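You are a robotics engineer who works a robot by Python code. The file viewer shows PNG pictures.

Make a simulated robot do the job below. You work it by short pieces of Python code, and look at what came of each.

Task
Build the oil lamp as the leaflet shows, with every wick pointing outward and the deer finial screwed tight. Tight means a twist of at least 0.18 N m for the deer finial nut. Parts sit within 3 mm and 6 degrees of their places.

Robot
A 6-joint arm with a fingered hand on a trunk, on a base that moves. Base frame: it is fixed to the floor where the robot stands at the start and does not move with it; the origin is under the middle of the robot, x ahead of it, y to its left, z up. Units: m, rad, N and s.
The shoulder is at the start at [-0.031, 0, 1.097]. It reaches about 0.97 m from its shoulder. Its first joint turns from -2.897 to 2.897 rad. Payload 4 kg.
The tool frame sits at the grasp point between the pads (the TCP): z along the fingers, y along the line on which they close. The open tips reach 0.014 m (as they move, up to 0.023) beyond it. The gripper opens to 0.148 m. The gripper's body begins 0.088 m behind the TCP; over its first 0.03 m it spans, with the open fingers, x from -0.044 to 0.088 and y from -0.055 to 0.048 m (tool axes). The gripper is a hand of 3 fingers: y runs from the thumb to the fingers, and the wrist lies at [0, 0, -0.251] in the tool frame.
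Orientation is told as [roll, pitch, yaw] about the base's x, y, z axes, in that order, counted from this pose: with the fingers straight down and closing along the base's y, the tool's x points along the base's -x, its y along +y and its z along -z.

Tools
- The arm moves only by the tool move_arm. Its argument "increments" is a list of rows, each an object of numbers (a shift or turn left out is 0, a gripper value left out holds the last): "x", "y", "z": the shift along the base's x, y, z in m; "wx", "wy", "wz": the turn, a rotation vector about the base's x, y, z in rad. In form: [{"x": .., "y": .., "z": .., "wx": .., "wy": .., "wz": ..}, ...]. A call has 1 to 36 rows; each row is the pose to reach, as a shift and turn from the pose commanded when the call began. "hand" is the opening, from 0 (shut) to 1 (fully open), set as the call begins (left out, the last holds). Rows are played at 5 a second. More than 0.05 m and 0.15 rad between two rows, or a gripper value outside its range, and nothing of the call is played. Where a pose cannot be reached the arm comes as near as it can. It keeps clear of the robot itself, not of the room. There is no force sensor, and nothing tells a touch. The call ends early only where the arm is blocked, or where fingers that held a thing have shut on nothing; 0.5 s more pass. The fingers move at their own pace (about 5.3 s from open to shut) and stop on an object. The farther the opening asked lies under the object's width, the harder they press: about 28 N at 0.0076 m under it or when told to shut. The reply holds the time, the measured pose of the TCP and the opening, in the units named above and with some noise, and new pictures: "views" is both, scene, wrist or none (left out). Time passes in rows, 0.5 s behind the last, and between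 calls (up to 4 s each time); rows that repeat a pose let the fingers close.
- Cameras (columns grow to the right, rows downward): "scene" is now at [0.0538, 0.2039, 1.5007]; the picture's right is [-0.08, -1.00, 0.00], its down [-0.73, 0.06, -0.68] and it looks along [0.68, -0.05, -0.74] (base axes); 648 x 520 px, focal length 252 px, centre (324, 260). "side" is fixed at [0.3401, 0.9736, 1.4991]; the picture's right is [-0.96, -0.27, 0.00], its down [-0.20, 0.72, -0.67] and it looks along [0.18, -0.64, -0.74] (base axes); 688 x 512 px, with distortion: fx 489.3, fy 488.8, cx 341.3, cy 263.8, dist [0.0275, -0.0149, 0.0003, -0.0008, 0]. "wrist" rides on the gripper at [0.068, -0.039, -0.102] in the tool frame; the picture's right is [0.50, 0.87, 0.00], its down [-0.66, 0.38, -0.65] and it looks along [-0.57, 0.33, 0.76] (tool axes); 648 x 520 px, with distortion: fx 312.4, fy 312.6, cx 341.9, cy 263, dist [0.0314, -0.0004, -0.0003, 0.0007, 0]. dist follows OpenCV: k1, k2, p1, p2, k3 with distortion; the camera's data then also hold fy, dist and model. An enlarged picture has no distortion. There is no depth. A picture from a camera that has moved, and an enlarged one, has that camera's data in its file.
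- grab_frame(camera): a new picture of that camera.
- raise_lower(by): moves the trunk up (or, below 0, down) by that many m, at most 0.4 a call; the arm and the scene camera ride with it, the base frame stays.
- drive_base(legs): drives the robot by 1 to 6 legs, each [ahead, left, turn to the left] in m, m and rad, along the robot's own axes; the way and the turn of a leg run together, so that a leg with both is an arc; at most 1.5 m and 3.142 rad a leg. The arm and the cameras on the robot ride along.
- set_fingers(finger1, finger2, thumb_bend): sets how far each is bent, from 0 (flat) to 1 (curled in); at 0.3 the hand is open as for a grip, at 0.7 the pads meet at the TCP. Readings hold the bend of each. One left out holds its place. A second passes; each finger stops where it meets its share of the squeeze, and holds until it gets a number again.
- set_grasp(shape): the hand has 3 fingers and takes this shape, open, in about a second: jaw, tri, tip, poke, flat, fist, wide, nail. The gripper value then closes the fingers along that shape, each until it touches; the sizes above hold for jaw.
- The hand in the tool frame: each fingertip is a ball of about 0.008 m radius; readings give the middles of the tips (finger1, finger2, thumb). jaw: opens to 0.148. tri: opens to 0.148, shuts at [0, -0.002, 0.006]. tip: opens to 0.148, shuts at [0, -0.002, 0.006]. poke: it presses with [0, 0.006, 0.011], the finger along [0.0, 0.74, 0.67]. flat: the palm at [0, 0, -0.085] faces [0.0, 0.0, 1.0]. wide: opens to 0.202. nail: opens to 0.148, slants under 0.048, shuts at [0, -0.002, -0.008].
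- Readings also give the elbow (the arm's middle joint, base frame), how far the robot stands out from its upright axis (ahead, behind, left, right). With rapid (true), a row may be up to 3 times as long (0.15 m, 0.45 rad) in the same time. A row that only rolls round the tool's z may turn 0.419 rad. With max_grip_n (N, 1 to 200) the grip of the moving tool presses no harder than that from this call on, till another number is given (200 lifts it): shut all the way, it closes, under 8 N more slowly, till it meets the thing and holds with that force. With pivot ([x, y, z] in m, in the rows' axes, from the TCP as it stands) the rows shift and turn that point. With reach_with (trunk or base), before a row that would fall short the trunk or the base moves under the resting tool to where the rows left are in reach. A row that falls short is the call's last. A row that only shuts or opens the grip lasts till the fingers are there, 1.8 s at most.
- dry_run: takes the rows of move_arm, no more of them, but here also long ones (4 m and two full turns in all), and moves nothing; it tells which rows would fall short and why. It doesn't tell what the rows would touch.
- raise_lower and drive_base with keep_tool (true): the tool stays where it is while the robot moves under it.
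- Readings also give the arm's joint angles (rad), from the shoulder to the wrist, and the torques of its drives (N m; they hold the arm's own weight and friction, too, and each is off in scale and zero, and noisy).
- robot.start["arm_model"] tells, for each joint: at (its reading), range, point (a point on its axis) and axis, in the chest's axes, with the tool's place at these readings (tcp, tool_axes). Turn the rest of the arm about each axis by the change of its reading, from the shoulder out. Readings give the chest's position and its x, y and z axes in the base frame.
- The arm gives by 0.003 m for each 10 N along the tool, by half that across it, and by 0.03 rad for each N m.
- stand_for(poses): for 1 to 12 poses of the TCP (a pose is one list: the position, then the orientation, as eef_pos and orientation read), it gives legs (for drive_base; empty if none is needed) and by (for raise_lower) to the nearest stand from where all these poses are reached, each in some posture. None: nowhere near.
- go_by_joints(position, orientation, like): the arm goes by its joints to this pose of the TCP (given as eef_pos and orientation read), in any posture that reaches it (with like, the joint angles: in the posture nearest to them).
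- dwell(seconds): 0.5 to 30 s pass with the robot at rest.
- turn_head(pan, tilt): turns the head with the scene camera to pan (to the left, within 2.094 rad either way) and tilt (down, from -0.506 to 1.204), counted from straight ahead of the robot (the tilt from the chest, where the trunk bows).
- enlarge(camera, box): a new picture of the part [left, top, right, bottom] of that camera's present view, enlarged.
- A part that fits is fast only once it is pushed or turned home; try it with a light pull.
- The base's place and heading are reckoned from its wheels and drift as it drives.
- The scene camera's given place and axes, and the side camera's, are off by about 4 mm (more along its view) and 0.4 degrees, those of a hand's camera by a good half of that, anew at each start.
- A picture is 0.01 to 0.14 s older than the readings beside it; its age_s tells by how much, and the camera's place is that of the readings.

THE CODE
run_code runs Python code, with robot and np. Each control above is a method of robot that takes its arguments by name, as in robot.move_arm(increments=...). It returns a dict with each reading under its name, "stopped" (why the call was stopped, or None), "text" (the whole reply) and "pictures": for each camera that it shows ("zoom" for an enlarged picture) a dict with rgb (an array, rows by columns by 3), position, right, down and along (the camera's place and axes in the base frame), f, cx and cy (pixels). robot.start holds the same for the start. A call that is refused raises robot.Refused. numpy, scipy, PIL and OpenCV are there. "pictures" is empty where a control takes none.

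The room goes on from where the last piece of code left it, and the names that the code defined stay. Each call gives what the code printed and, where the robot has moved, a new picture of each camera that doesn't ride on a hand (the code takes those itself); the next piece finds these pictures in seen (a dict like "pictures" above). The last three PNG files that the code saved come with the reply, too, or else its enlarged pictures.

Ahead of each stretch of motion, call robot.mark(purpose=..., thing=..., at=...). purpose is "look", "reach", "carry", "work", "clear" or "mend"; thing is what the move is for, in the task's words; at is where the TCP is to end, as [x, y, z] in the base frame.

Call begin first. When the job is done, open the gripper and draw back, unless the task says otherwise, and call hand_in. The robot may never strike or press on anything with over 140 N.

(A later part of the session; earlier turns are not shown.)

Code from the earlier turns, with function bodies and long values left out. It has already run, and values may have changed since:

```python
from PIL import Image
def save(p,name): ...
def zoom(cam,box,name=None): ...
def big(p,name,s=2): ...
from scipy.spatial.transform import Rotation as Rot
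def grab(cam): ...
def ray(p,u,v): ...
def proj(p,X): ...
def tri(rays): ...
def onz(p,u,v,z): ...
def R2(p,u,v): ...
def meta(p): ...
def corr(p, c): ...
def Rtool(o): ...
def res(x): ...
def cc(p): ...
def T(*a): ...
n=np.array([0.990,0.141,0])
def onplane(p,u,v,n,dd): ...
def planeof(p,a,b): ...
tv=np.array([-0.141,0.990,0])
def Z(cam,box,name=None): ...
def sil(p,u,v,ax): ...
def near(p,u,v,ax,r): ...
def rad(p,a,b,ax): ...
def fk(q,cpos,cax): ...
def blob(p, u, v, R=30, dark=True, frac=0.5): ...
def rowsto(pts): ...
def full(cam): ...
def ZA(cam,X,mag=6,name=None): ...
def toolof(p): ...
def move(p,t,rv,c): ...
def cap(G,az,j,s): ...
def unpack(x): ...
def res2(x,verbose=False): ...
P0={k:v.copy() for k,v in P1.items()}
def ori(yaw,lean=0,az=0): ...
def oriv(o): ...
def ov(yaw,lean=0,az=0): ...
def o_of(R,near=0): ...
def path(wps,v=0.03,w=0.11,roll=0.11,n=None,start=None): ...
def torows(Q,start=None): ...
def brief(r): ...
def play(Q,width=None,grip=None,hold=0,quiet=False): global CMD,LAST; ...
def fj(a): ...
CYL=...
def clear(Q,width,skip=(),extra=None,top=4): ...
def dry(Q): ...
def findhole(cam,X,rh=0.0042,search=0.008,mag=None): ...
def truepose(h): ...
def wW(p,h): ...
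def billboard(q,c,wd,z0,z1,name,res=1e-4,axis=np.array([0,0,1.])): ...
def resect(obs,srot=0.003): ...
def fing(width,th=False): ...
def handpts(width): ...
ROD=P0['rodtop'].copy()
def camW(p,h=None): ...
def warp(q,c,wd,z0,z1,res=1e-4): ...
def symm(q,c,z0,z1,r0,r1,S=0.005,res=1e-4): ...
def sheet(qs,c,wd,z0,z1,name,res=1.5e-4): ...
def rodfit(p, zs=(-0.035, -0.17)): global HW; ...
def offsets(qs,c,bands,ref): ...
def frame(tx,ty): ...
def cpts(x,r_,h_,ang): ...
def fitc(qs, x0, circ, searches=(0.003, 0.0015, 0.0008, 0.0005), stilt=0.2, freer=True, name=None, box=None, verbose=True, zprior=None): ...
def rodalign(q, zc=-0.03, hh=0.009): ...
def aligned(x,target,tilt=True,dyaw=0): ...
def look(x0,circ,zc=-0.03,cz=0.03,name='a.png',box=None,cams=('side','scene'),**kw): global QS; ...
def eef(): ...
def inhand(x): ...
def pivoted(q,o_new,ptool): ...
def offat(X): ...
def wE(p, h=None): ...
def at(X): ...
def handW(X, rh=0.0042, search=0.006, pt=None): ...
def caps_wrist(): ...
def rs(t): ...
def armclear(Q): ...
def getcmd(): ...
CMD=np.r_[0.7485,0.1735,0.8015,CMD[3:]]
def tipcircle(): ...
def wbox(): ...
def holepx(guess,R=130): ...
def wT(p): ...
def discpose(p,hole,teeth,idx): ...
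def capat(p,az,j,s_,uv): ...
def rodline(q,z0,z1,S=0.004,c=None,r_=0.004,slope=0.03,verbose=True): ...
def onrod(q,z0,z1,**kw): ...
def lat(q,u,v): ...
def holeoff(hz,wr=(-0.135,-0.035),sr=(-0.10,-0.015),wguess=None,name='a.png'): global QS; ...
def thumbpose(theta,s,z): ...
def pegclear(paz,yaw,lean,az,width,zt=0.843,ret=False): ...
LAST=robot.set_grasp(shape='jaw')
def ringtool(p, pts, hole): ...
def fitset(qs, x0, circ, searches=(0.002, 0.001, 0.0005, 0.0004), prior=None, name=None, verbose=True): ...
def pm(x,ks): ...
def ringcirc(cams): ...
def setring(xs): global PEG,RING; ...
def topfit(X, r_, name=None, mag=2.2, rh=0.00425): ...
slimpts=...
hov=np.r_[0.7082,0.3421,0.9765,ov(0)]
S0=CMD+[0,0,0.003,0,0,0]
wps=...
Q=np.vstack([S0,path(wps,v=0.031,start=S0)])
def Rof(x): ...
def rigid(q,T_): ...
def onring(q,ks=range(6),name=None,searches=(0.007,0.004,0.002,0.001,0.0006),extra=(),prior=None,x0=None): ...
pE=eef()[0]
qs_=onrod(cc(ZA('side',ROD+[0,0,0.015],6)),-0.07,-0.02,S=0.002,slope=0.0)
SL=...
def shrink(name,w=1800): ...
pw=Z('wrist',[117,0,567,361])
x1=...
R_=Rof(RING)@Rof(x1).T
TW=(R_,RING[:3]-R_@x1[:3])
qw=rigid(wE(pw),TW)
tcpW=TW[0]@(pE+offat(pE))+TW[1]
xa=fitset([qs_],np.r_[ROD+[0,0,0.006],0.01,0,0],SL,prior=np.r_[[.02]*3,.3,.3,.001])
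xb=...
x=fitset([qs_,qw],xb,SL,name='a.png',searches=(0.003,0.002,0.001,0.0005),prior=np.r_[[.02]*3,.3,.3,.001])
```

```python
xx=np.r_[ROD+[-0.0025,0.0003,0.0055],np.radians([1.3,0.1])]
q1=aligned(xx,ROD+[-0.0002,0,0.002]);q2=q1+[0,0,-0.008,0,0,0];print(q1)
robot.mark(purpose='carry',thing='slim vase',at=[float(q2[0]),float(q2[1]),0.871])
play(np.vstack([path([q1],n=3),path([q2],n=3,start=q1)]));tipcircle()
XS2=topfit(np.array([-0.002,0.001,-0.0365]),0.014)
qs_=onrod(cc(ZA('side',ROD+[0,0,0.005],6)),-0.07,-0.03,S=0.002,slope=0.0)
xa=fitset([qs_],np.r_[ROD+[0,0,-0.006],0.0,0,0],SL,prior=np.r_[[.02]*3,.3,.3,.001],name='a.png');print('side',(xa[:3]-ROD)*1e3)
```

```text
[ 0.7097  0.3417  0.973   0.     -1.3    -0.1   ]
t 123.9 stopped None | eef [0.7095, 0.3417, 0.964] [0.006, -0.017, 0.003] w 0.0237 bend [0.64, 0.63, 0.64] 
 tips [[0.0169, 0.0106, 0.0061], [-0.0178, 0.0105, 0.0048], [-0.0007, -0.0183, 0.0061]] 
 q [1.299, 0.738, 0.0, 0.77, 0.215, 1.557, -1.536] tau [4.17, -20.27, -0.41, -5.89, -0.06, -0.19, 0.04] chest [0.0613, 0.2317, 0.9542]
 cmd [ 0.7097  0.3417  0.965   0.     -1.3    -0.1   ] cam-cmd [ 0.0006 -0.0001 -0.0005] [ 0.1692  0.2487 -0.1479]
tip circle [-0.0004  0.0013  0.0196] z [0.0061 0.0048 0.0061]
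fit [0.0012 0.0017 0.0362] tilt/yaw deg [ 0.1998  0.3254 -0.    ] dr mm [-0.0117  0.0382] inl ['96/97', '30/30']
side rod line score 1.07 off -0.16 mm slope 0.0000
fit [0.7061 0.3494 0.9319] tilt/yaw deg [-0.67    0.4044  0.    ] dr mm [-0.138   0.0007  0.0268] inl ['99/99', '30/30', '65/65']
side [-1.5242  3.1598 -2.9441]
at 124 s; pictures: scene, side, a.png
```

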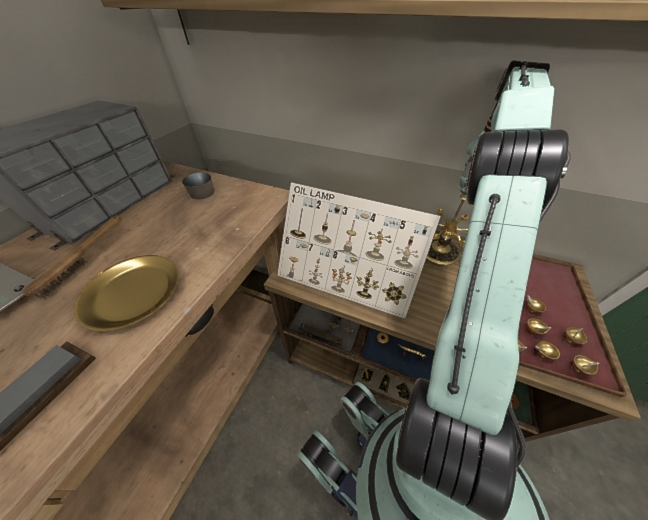

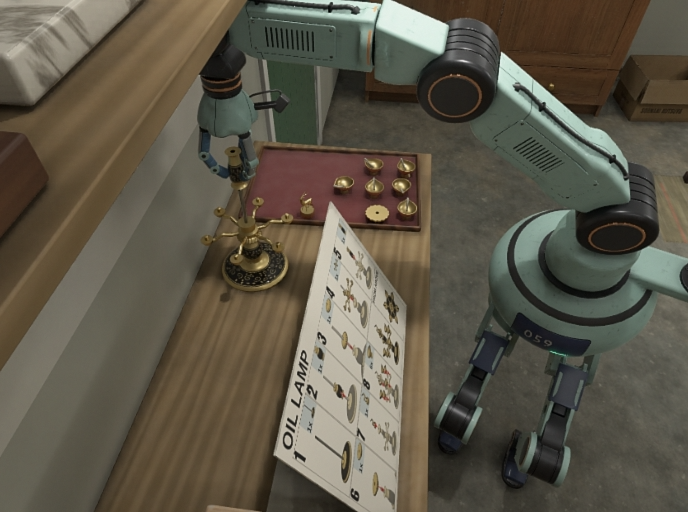

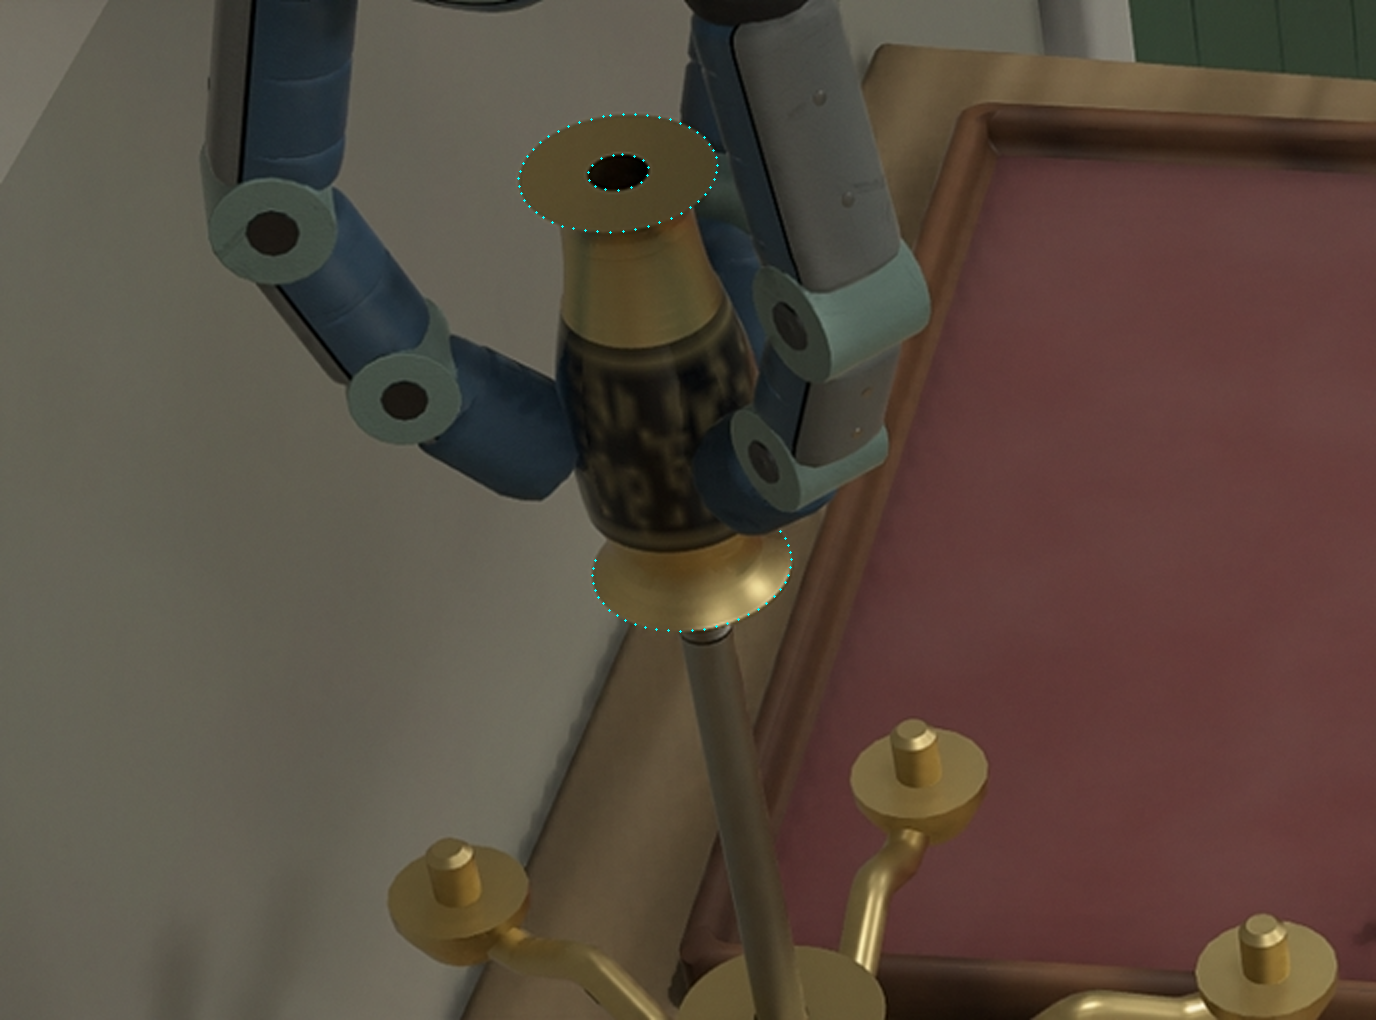

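```python
q2=np.r_[CMD[0]-0.0006,CMD[1]+0.0001,0.8718,0,-0.9,-0.3]
play(path([q2],v=0.013));tipcircle()
XS3=topfit(np.array([-0.002,0.001,-0.0365]),0.014)
qs_=cc(ZA('side',ROD+[0,0,-0.06],6))
xa=fitset([qs_],np.r_[ROD[:2],0.8356,0.0,0,0],SL,prior=np.r_[.0001,.0001,.02,.3,.3,.001],name='a.png');print('side',xa[:3])
plate=P0['plate']
for i,a_ in enumerate(np.arange(0.40,0.80,0.004)): CYL['rim%d'%i]=tuple(a_*n[:2]+0.103*tv[:2])+(0.0045,0.70,0.7165)
for yaw in (-25,-18,-12,-6,0):
    print(yaw);clear([np.r_[plate[:2],0.727,ov(yaw)]],0.064,skip=('plate','floor'),top=3)
```

```text
t 126.1 stopped None | eef [0.7102, 0.3421, 0.8713] [0.006, -0.017, 0.003] w 0.0237 bend [0.64, 0.63, 0.64] 
 tips [[0.0161, 0.01, 0.006], [-0.0179, 0.012, 0.0067], [0.0005, -0.018, 0.0052]] 
 q [1.269, 0.744, 0.0, 1.021, 0.22, 1.299, -1.564] tau [5.55, -19.51, -0.4, -5.79, -0.42, 0.08, 0.01] chest [0.0613, 0.2318, 0.9542]
 cmd [ 0.7091  0.3418  0.8718  0.     -0.9    -0.3   ] cam-cmd [ 0.0005 -0.0007 -0.0016] [ 0.2921 -0.0531  0.1018]
tip circle [-0.0015  0.0014  0.0195] z [0.006  0.0067 0.0052]
fit [0.0016 0.0018 0.0365] tilt/yaw deg [0.5875 0.2879 0.    ] dr mm [-0.0405  0.1298] inl ['85/86', '19/19']
fit [0.7073 0.3461 0.837 ] tilt/yaw deg [-0.0934  0.0322 -0.    ] dr mm [-0.0115  0.1143  0.1481] inl ['90/93', '15/16', '51/55']
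side [0.7073 0.3461 0.837 ]
-25
clear: [('rim21', (-0.002, 'f1', 0)), ('rim20', (-0.0014, 'f1', 0)), ('rim22', (-0.0014, 'f1', 0))] shelf (0.3066, 'wrist', 0) leaflet (0.1781, 'f1', 0) wall (0.2976, 'f2', 0)
-18
clear: [('rim20', (-0.0002, 'f1', 0)), ('rim19', (0.0003, 'f1', 0)), ('rim21', (0.0005, 'f1', 0))] shelf (0.3066, 'wrist', 0) leaflet (0.1818, 'f1', 0) wall (0.2976, 'f2', 0)
-12
clear: [('rim19', (0.002, 'f1', 0)), ('rim20', (0.0024, 'f1', 0)), ('rim18', (0.0025, 'f1', 0))] shelf (0.3066, 'wrist', 0) leaflet (0.1855, 'f1', 0) wall (0.2984, 'f2', 0)
-6
clear: [('rim18', (0.0045, 'f1', 0)), ('rim17', (0.0048, 'f1', 0)), ('rim19', (0.0048, 'f1', 0))] shelf (0.3066, 'wrist', 0) leaflet (0.1864, 'wrist', 0) wall (0.2998, 'f2', 0)
0
clear: [('floor', (0.005, 'f1', 0)), ('c3', (0.0072, 'th', 0)), ('rim17', (0.0073, 'f1', 0))] shelf (0.3066, 'wrist', 0) leaflet (0.1864, 'wrist', 0) wall (0.3018, 'f2', 0)
at 126 s; pictures: scene, side, a.png
```

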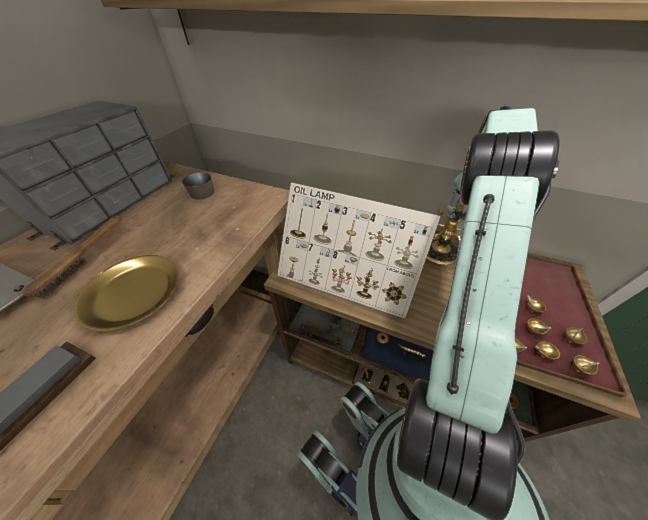

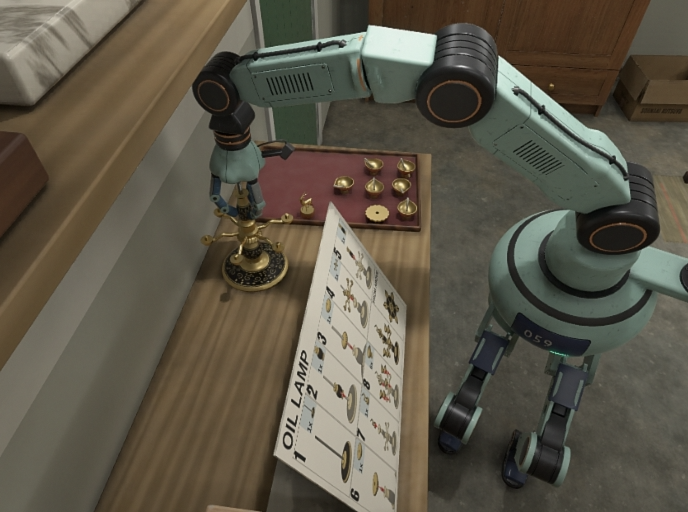

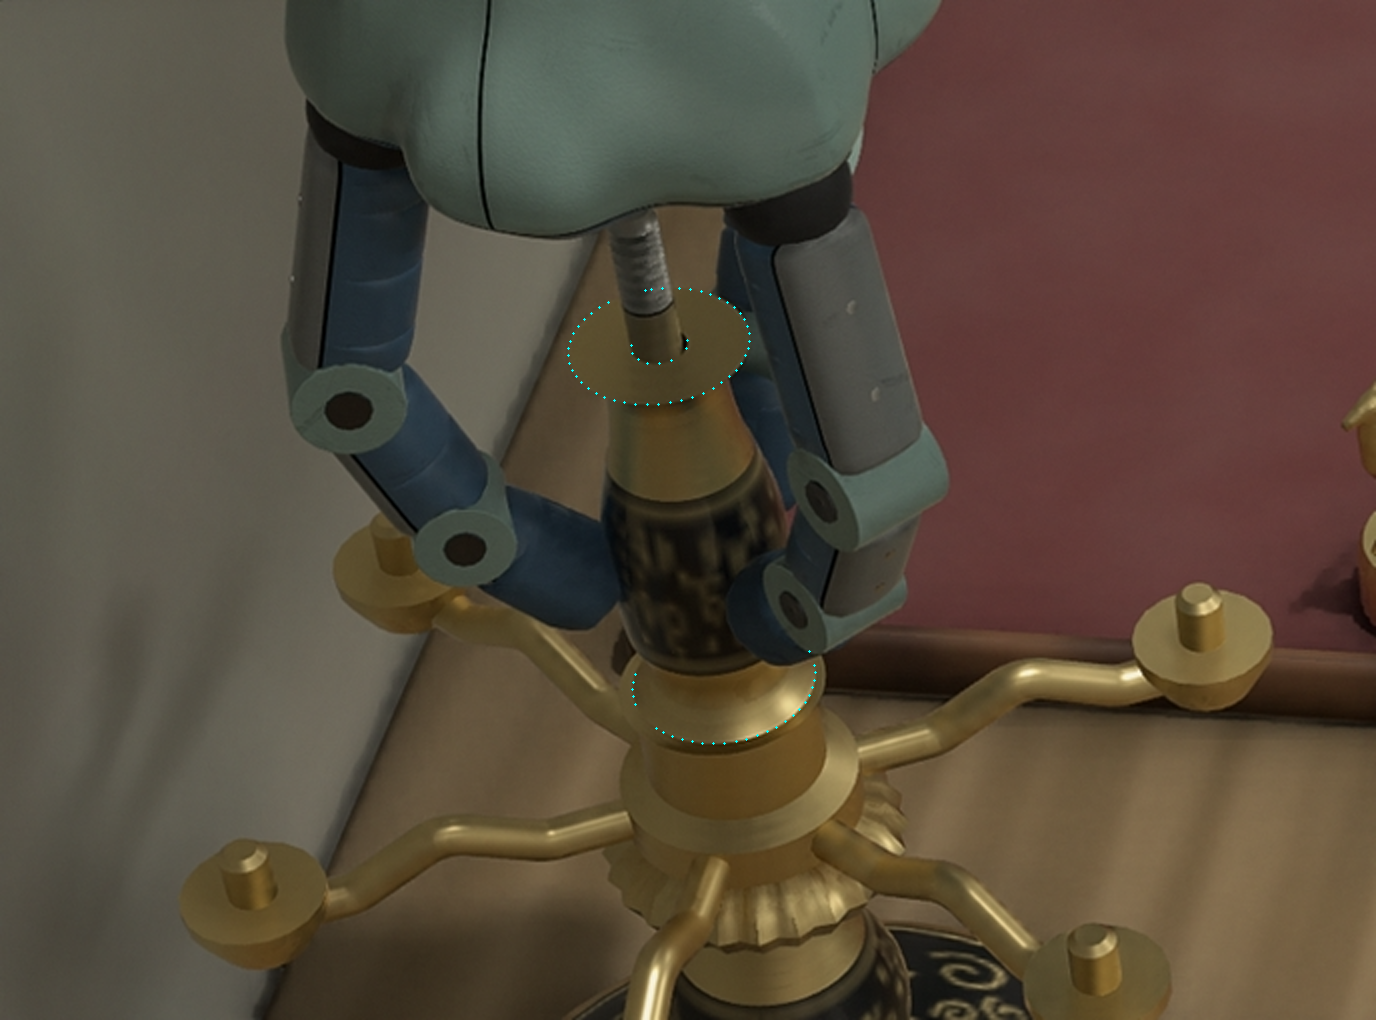

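```python
CYL['slim']=(ROD[0],ROD[1],0.0148,0.835,0.908)
offM=np.array([0.0005,0.003,0.0005])
robot.mark(purpose='clear',thing='slim vase',at=list(map(float,CMD[:3])))
play([CMD],width=0.044,quiet=True)
pre=np.r_[plate[:2]-offM[:2],0.752,ov(-1)]
wps=[CMD+[-0.001,-0.012,0.003,0,0,0],np.r_[CMD[0]-0.016,CMD[1]-0.07,0.885,ov(0)],np.r_[0.56,0.165,0.845,ov(-1)],np.r_[pre[0]+0.006,pre[1]+0.003,0.778,ov(-1)],pre]
Q=path(wps,v=0.03);print(len(Q));clear(path(wps,n=100)[:30],0.044);clear(path(wps,n=100)[20:],0.064);armclear(Q);dry(Q)
robot.mark(purpose='reach',thing='scalloped plate',at=list(map(float,pre[:3])))
play(Q,width=0.064)
QS=[camW(ZA(c,ROD+[0,0,-0.08],m)) for c,m in (('side',5),('scene',6))];xs=fitset(QS,RING,ringcirc({k:(0,1) for k in range(6)}));setring(xs)
xa=fitset(QS,np.r_[ROD[:2],0.8356,0.0,0,0],SL,prior=np.r_[.01,.01,.02,.3,.3,.001],name='a.png');shrink('a.png')
big(full('wrist'),'b.png');hw=handW(plate);ZA('side',plate,6,'c.png')
```

```text
16
clear: [('slim', (0.0024, 'f1', 2)), ('rod', (0.0132, 'f1', 2)), ('hub', (0.0239, 'f1', 0)), ('peg5', (0.0408, 'th', 8))] shelf (0.127, 'wrist', 19) leaflet (0.1084, 'cam', 0) wall (0.0595, 'f2', 0)
clear: [('c3', (0.014, 'th', 79)), ('plate', (0.0168, 'f2', 79)), ('c6', (0.0218, 'f1', 79)), ('rim17', (0.0262, 'f1', 79))] shelf (0.127, 'wrist', 0) leaflet (0.1246, 'f1', 0) wall (0.081, 'f2', 0)
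forearm-shelf (np.float64(0.0764), 3, np.float64(0.18)) forearm-leaflet (np.float64(0.1512), 0, np.float64(0.12)) last reach 0.413
dry: every row is in reach
t 130.8 stopped None | eef [0.4877, 0.1251, 0.7516] [0.004, -0.002, -0.012] w 0.0631 bend [0.53, 0.53, 0.53] 
 tips [[0.0347, 0.0194, 0.0057], [-0.0341, 0.0196, 0.0057], [-0.0004, -0.0397, 0.0062]] 
 q [1.67, 0.506, 0.0, 2.033, 0.37, 0.658, -2.199] tau [3.0, -13.88, -0.25, -3.95, -0.08, -0.1, 0.08] chest [0.0612, 0.2317, 0.9542]
 cmd [ 0.4882  0.1261  0.752  -1.      0.      0.    ] cam-cmd [ 0.0001 -0.0026 -0.001 ] [ 0.297  -0.1293 -0.3344]
fit [0.7078 0.3461 0.8077] tilt/yaw deg [  0.0684   0.0413 -22.2506] dr mm [0.088] inl ['70/73', '67/74', '74/80', '72/79', '73/75', '74/76', '58/71', '58/70', '41/50', '67/76', '66/76']
fit [0.7074 0.3458 0.8362] tilt/yaw deg [ 0.191  -0.0195  0.    ] dr mm [-0.0545  0.0566  0.184 ] inl ['87/92', '16/19', '49/55', '91/98', '19/21', '24/42']
hand true [0.4873 0.1269 0.7519] extra off [-0.9783 -0.2167  0.    ] true-cmd [-0.8447  0.806  -0.1   ]
at 131 s; pictures: scene, side, a.png, b.png, c.png
```

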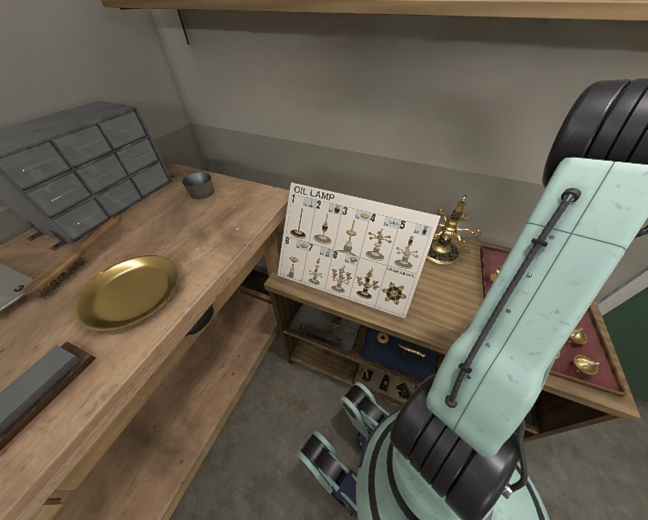

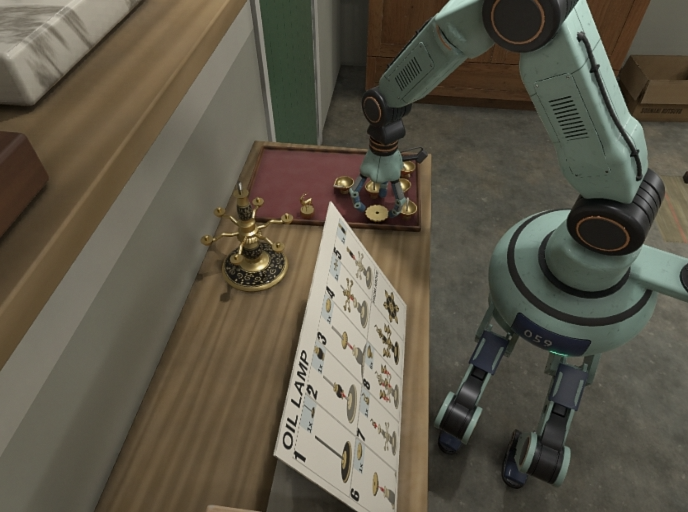

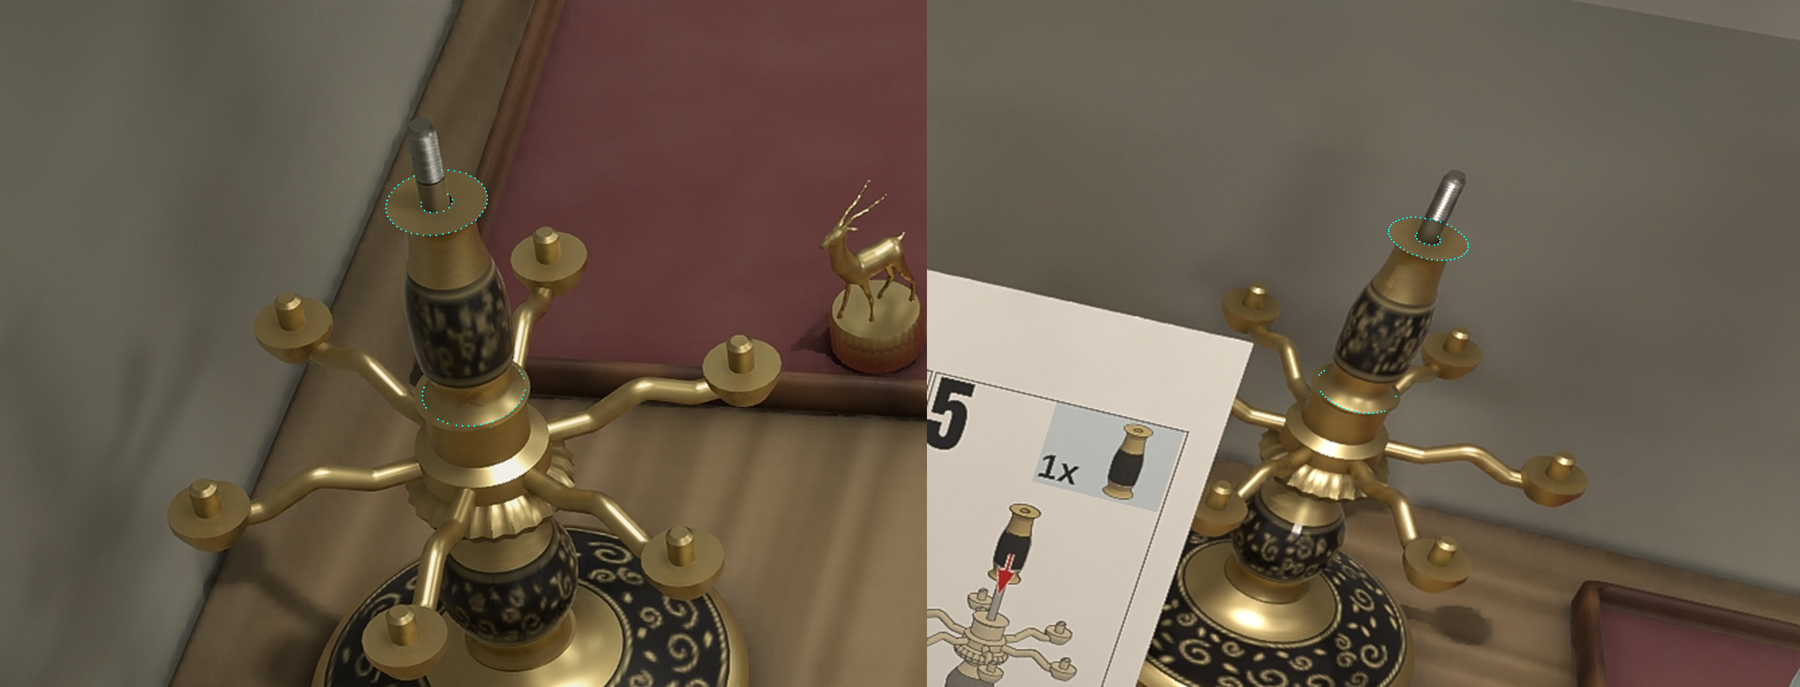

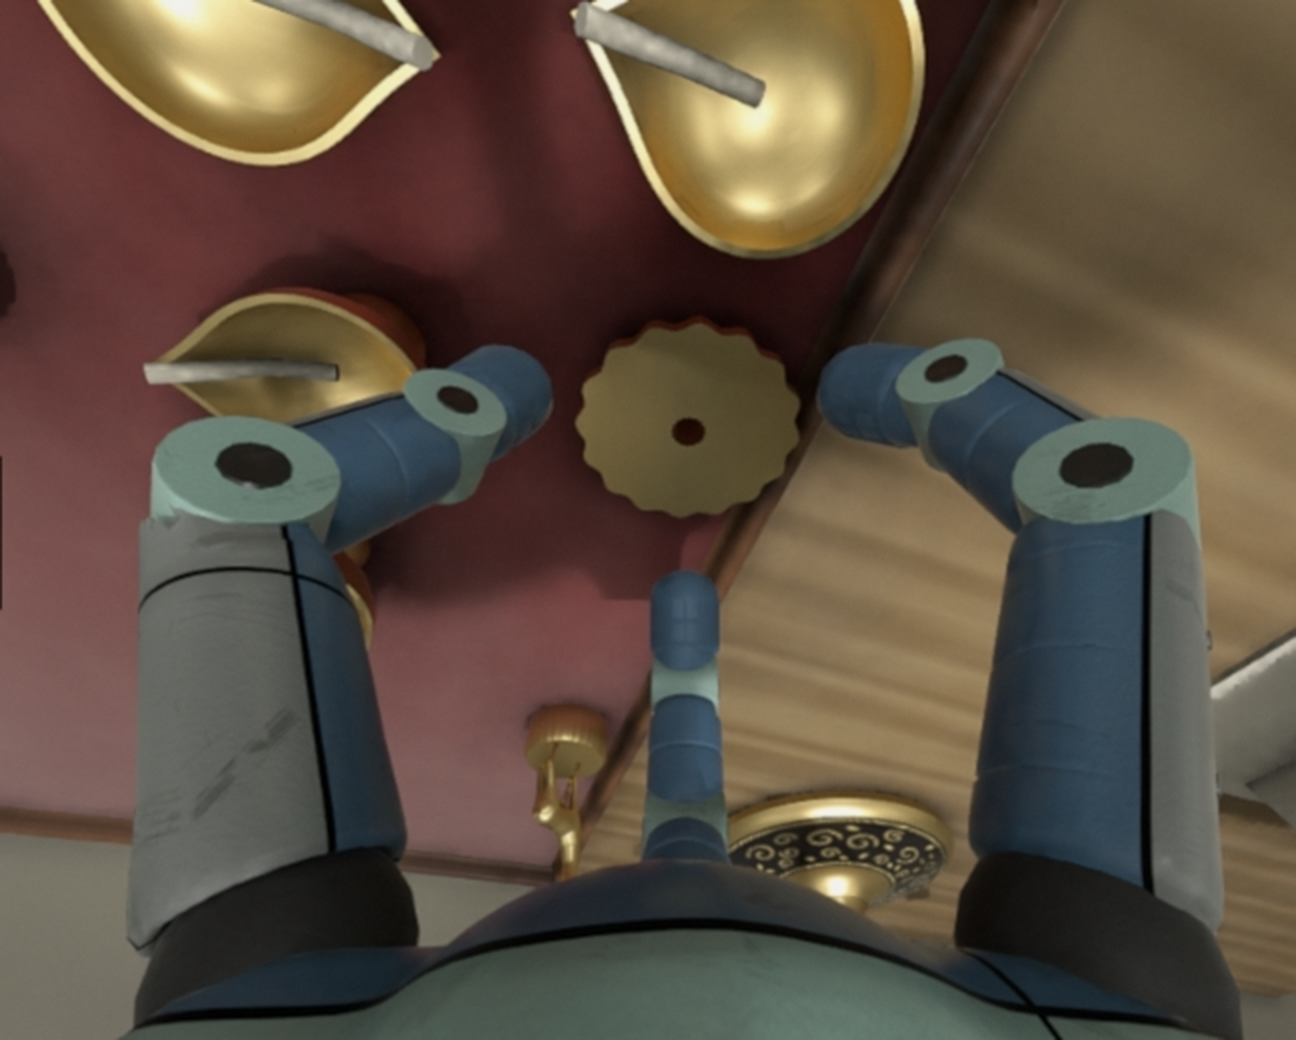

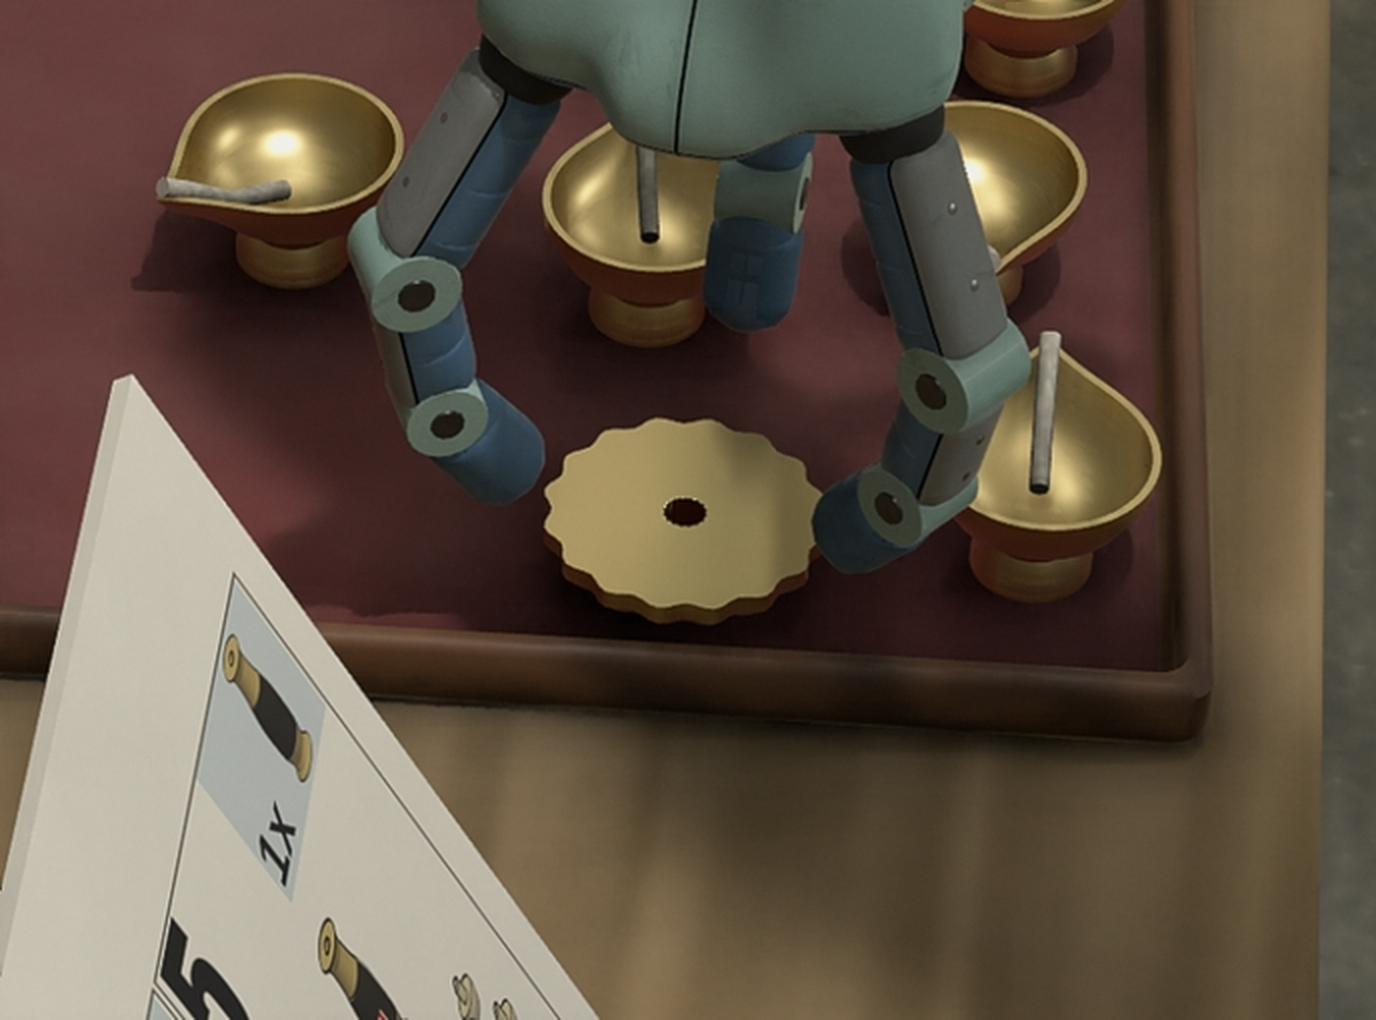

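```python
g=np.r_[CMD[:2]+[0.0013,0.0022],0.7266,ov(-1)]
robot.mark(purpose='reach',thing='scalloped plate',at=list(map(float,g[:3])))
play(path([g],n=4))
p=wbox();q=wT(p);zt=LAST['eef_pos'][2]+0.0002-0.7238;e=proj(q,np.array([0,0,zt]))[0]*2;b=blob(p,*e,130);b=blob(p,*b,130);d=onz(q,b[0]/2,b[1]/2,zt);print(b,d*1e3)
assert np.hypot(*d[:2])<0.003 and 0.001<zt<0.0045
play([g],width=0,grip=10);tipcircle()
big(full('wrist'),'b.png');ZA('side',plate,6,'a.png')
p=wbox();b=blob(p,*b,130);b=blob(p,*b,130);print(b,onz(wT(p),b[0]/2,b[1]/2,zt)*1e3);HB=b
```

```text
t 131.9 stopped None | eef [0.4891, 0.1284, 0.7297] [0.009, 0.002, -0.011] w 0.0639 bend [0.53, 0.53, 0.53] 
 tips [[0.0351, 0.0201, 0.0055], [-0.0341, 0.0196, 0.0057], [-0.0004, -0.0397, 0.0062]] 
 q [1.653, 0.552, 0.0, 2.035, 0.396, 0.616, -2.215] tau [3.13, -11.08, -0.3, -3.32, 0.0, -0.39, 0.05] chest [0.0595, 0.2313, 0.9553]
 cmd [ 0.4895  0.1283  0.7266 -1.      0.      0.    ] cam-cmd [-0.0012 -0.0008  0.0035] [ 0.395   0.1123 -0.5046]
(np.float64(634.5910994533592), np.float64(584.6847557749956)) [-0.0151 -1.4309  6.1   ]
Traceback (most recent call last):
  File "code90", line 5, in <module>
    assert np.hypot(*d[:2])<0.003 and 0.001<zt<0.0045
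           ^^^^^^^^^^^^^^^^^^^^^^^^^^^^^^^^^^^^^^^^^^
AssertionError
at 132 s; pictures: scene, side, 626_zoom.png
```

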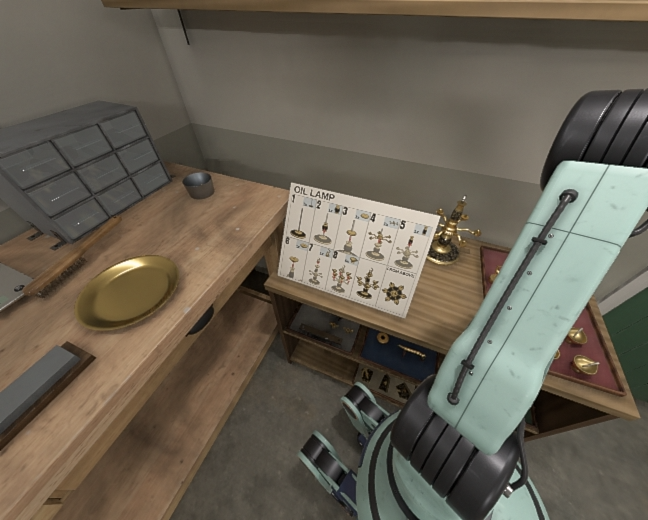

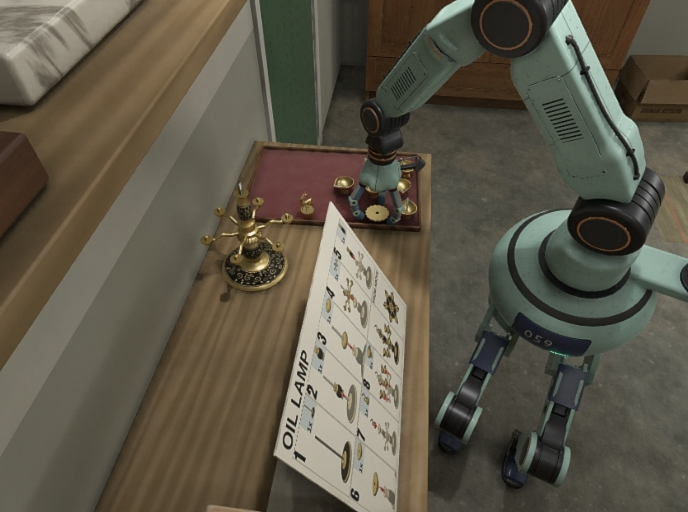

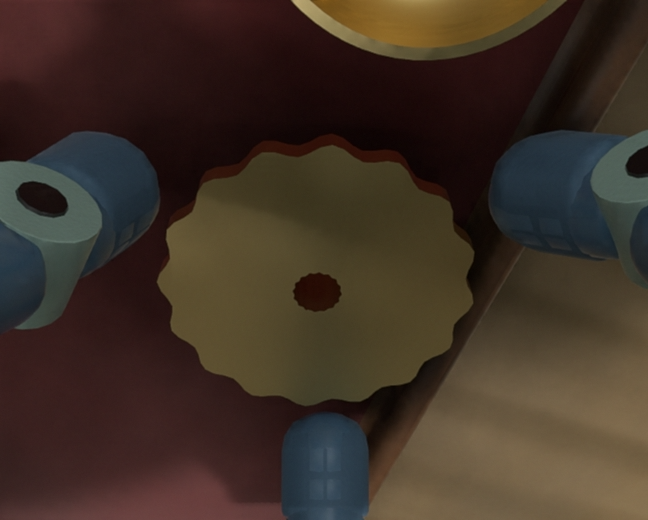

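```python
big(full('wrist'),'b.png');ZA('side',plate,6,'a.png');Z('wrist',[380,130,520,242],'c.png')
print(LAST['text'][:1500])
```

```text
time_s: 131.9
eef_pos: [0.4891, 0.1284, 0.7297]
orientation: [0.009, 0.002, -0.011]
gripper_width: 0.0639
shape: jaw
bend: [0.53, 0.53, 0.53]
fingertips: [[0.0351, 0.0201, 0.0055], [-0.0341, 0.0196, 0.0057], [-0.0004, -0.0397, 0.0062]]
joint angles: [1.653, 0.552, 0.0, 2.035, 0.396, 0.616, -2.215]
joint torques: [3.13, -11.08, -0.3, -3.32, 0.0, -0.39, 0.05]
elbow: [0.2989, 0.2489, 1.2429]
joints allow a turn about the tool's z of: [5.236, -0.698]
trunk travel left (down, up): [-0.099, 0.218]
robot x, y, heading: [0.0733, 0.2889, 1.329]
stands out: [0.26, 0.317, 0.357, 0.501]
chest position: [0.0595, 0.2313, 0.9553]
chest axes: [[0.233, 0.9481, -0.2164], [-0.9711, 0.2386, -0.0005], [0.0511, 0.2102, 0.9763]]
head pan, tilt: [-0.798, 0.827]
at 132 s; pictures: b.png, a.png, c.png
```

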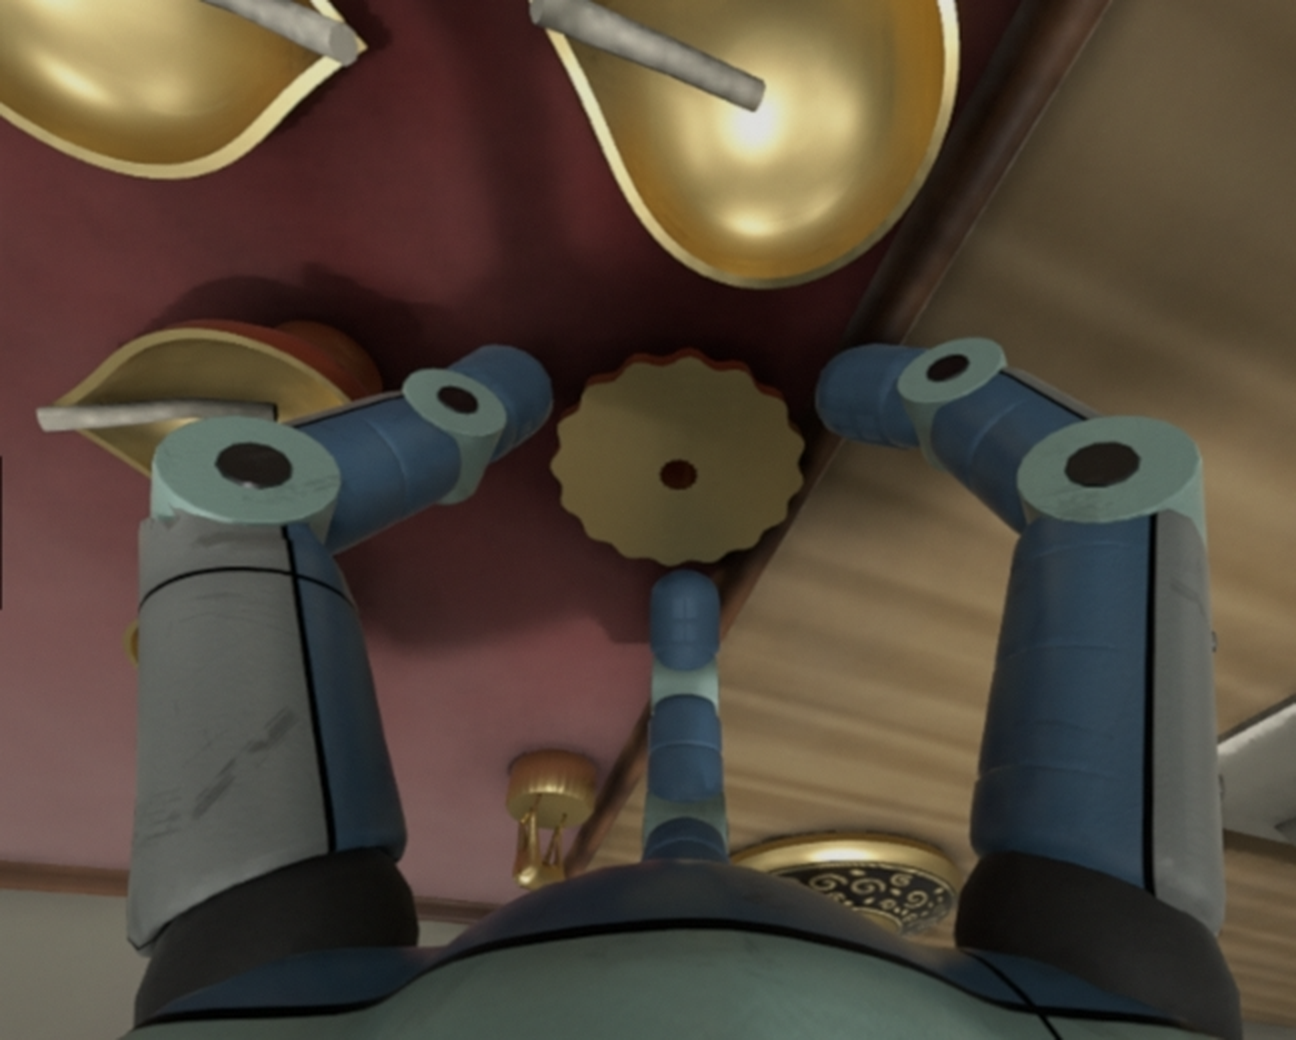

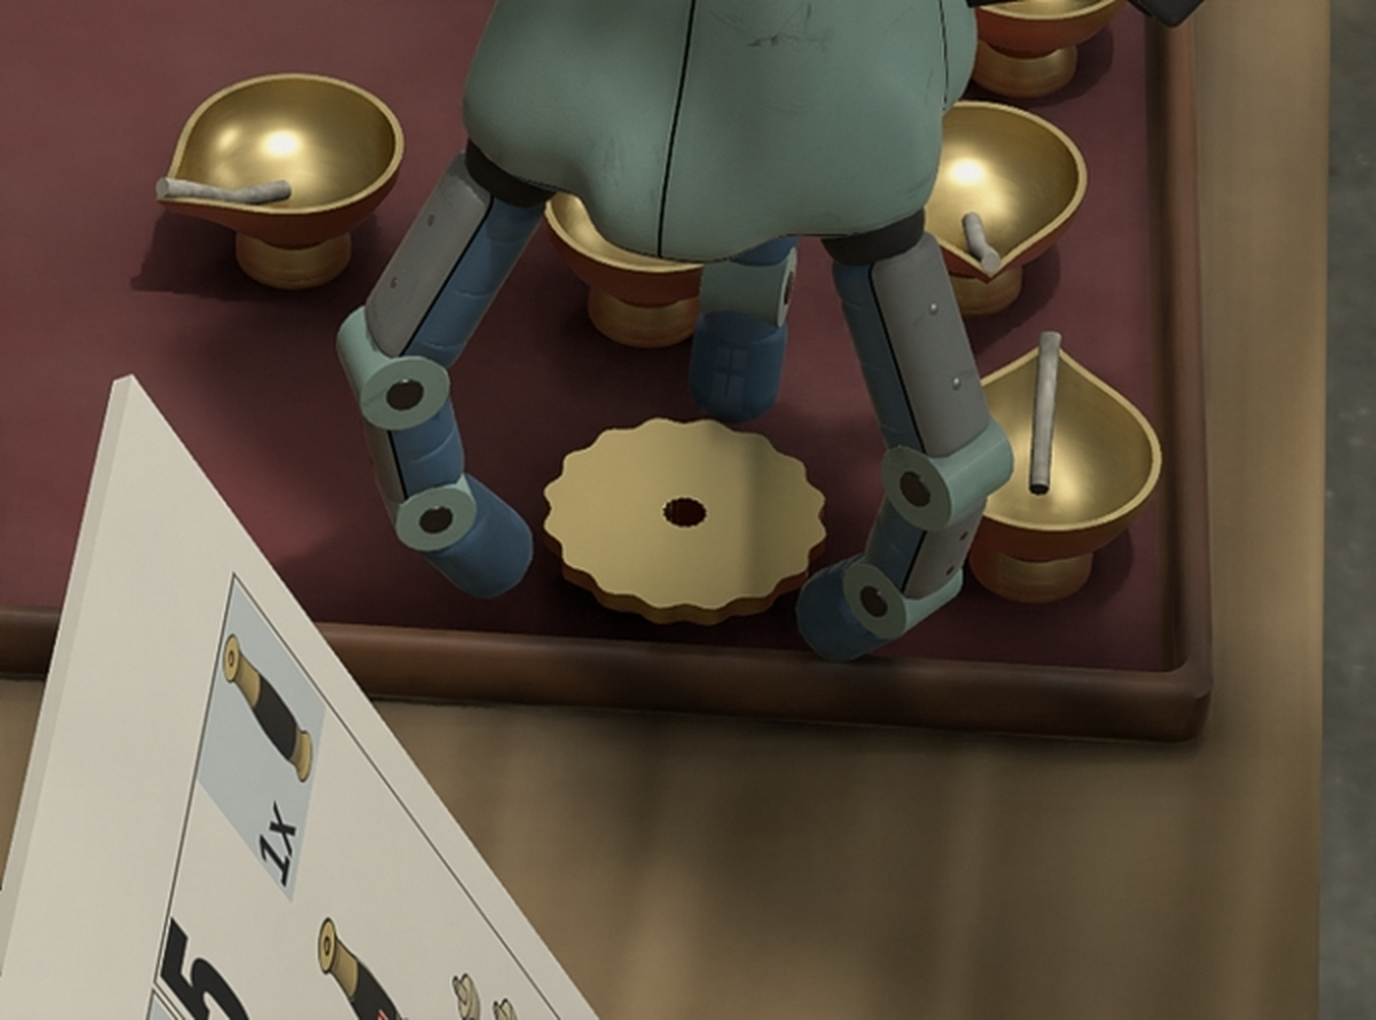

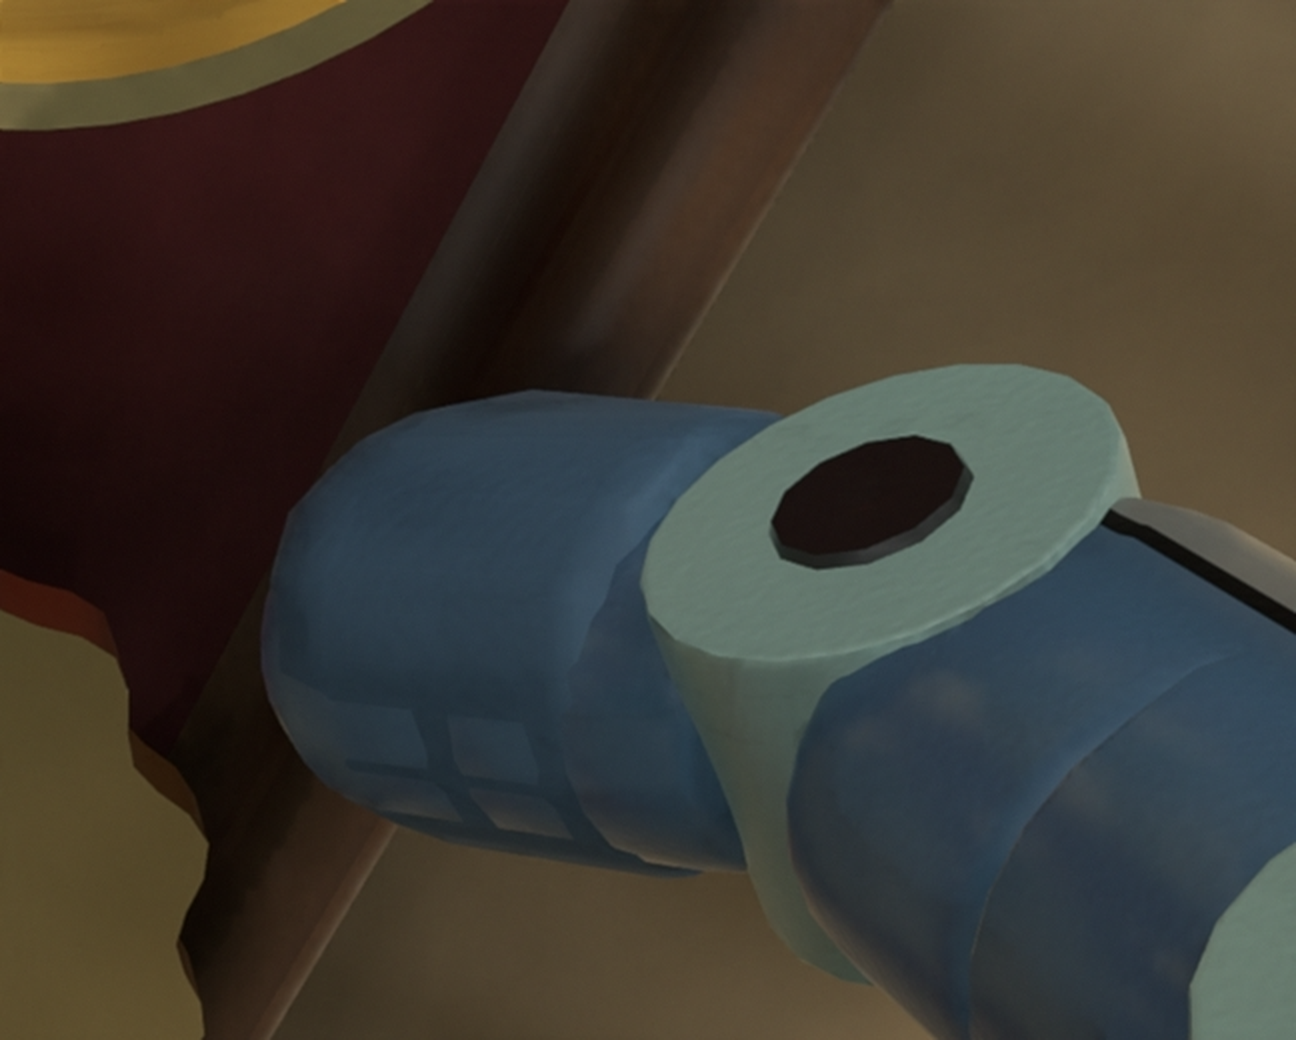

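```python
g=CMD+[0,-0.0008,0,8,0,0]
play(path([g],n=2),width=0.059)
p=wbox();q=wT(p);zt=LAST['eef_pos'][2]+0.0002-0.7238;e=proj(q,np.array([0,0,zt]))[0]*2;b=blob(p,*e,130);b=blob(p,*b,130);d=onz(q,b[0]/2,b[1]/2,zt);print(b,d*1e3)
assert np.hypot(*d[:2])<0.003 and 0.001<zt<0.0045
play([g],width=0,grip=10);tipcircle()
big(full('wrist'),'b.png');ZA('side',plate,6,'a.png')
p=wbox();b=blob(p,*b,130);b=blob(p,*b,130);print(b,onz(wT(p),b[0]/2,b[1]/2,zt)*1e3);HB=b
```

```text
t 132.8 stopped None | eef [0.4887, 0.1257, 0.7255] [-0.001, 0.005, 0.122] w 0.0586 bend [0.54, 0.53, 0.54] 
 tips [[0.0316, 0.0193, 0.0054], [-0.0332, 0.0186, 0.0059], [-0.0001, -0.0379, 0.006]] 
 q [1.646, 0.557, 0.0, 2.035, 0.384, 0.602, -2.334] tau [3.39, -13.64, -0.27, -3.69, 0.05, -0.03, -0.02] chest [0.0607, 0.2314, 0.9546]
 cmd [0.4895 0.1275 0.7266 7.     0.     0.    ] cam-cmd [ 0.0002 -0.0011 -0.0009] [-0.063   0.1989  0.2289]
(np.float64(648.1968893528184), np.float64(598.9272860125261)) [ 1.931  -1.2095  1.9   ]
t 133.9 stopped None | eef [0.4886, 0.1257, 0.7257] [-0.002, 0.003, 0.122] w 0.0477 bend [0.56, 0.57, 0.57] 
 tips [[0.029, 0.0178, 0.0062], [-0.0263, 0.016, 0.0064], [0.0005, -0.0316, 0.0059]] 
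 q [1.646, 0.557, 0.0, 2.037, 0.384, 0.6, -2.334] tau [3.46, -13.82, -0.46, -3.91, -0.05, -0.09, 0.04] chest [0.0605, 0.2315, 0.9546]
 cmd [0.4895 0.1275 0.7266 7.     0.     0.    ] cam-cmd [ 0.0001 -0.001  -0.0008] [-0.085   0.1286  0.2678]
tip circle [0.0019 0.0005 0.0322] z [0.0062 0.0064 0.0059]
(np.float64(656.0795899658305), np.float64(599.5230019168264)) [ 2.2084 -0.6004  1.9   ]
at 134 s; pictures: scene, side, b.png, a.png
```

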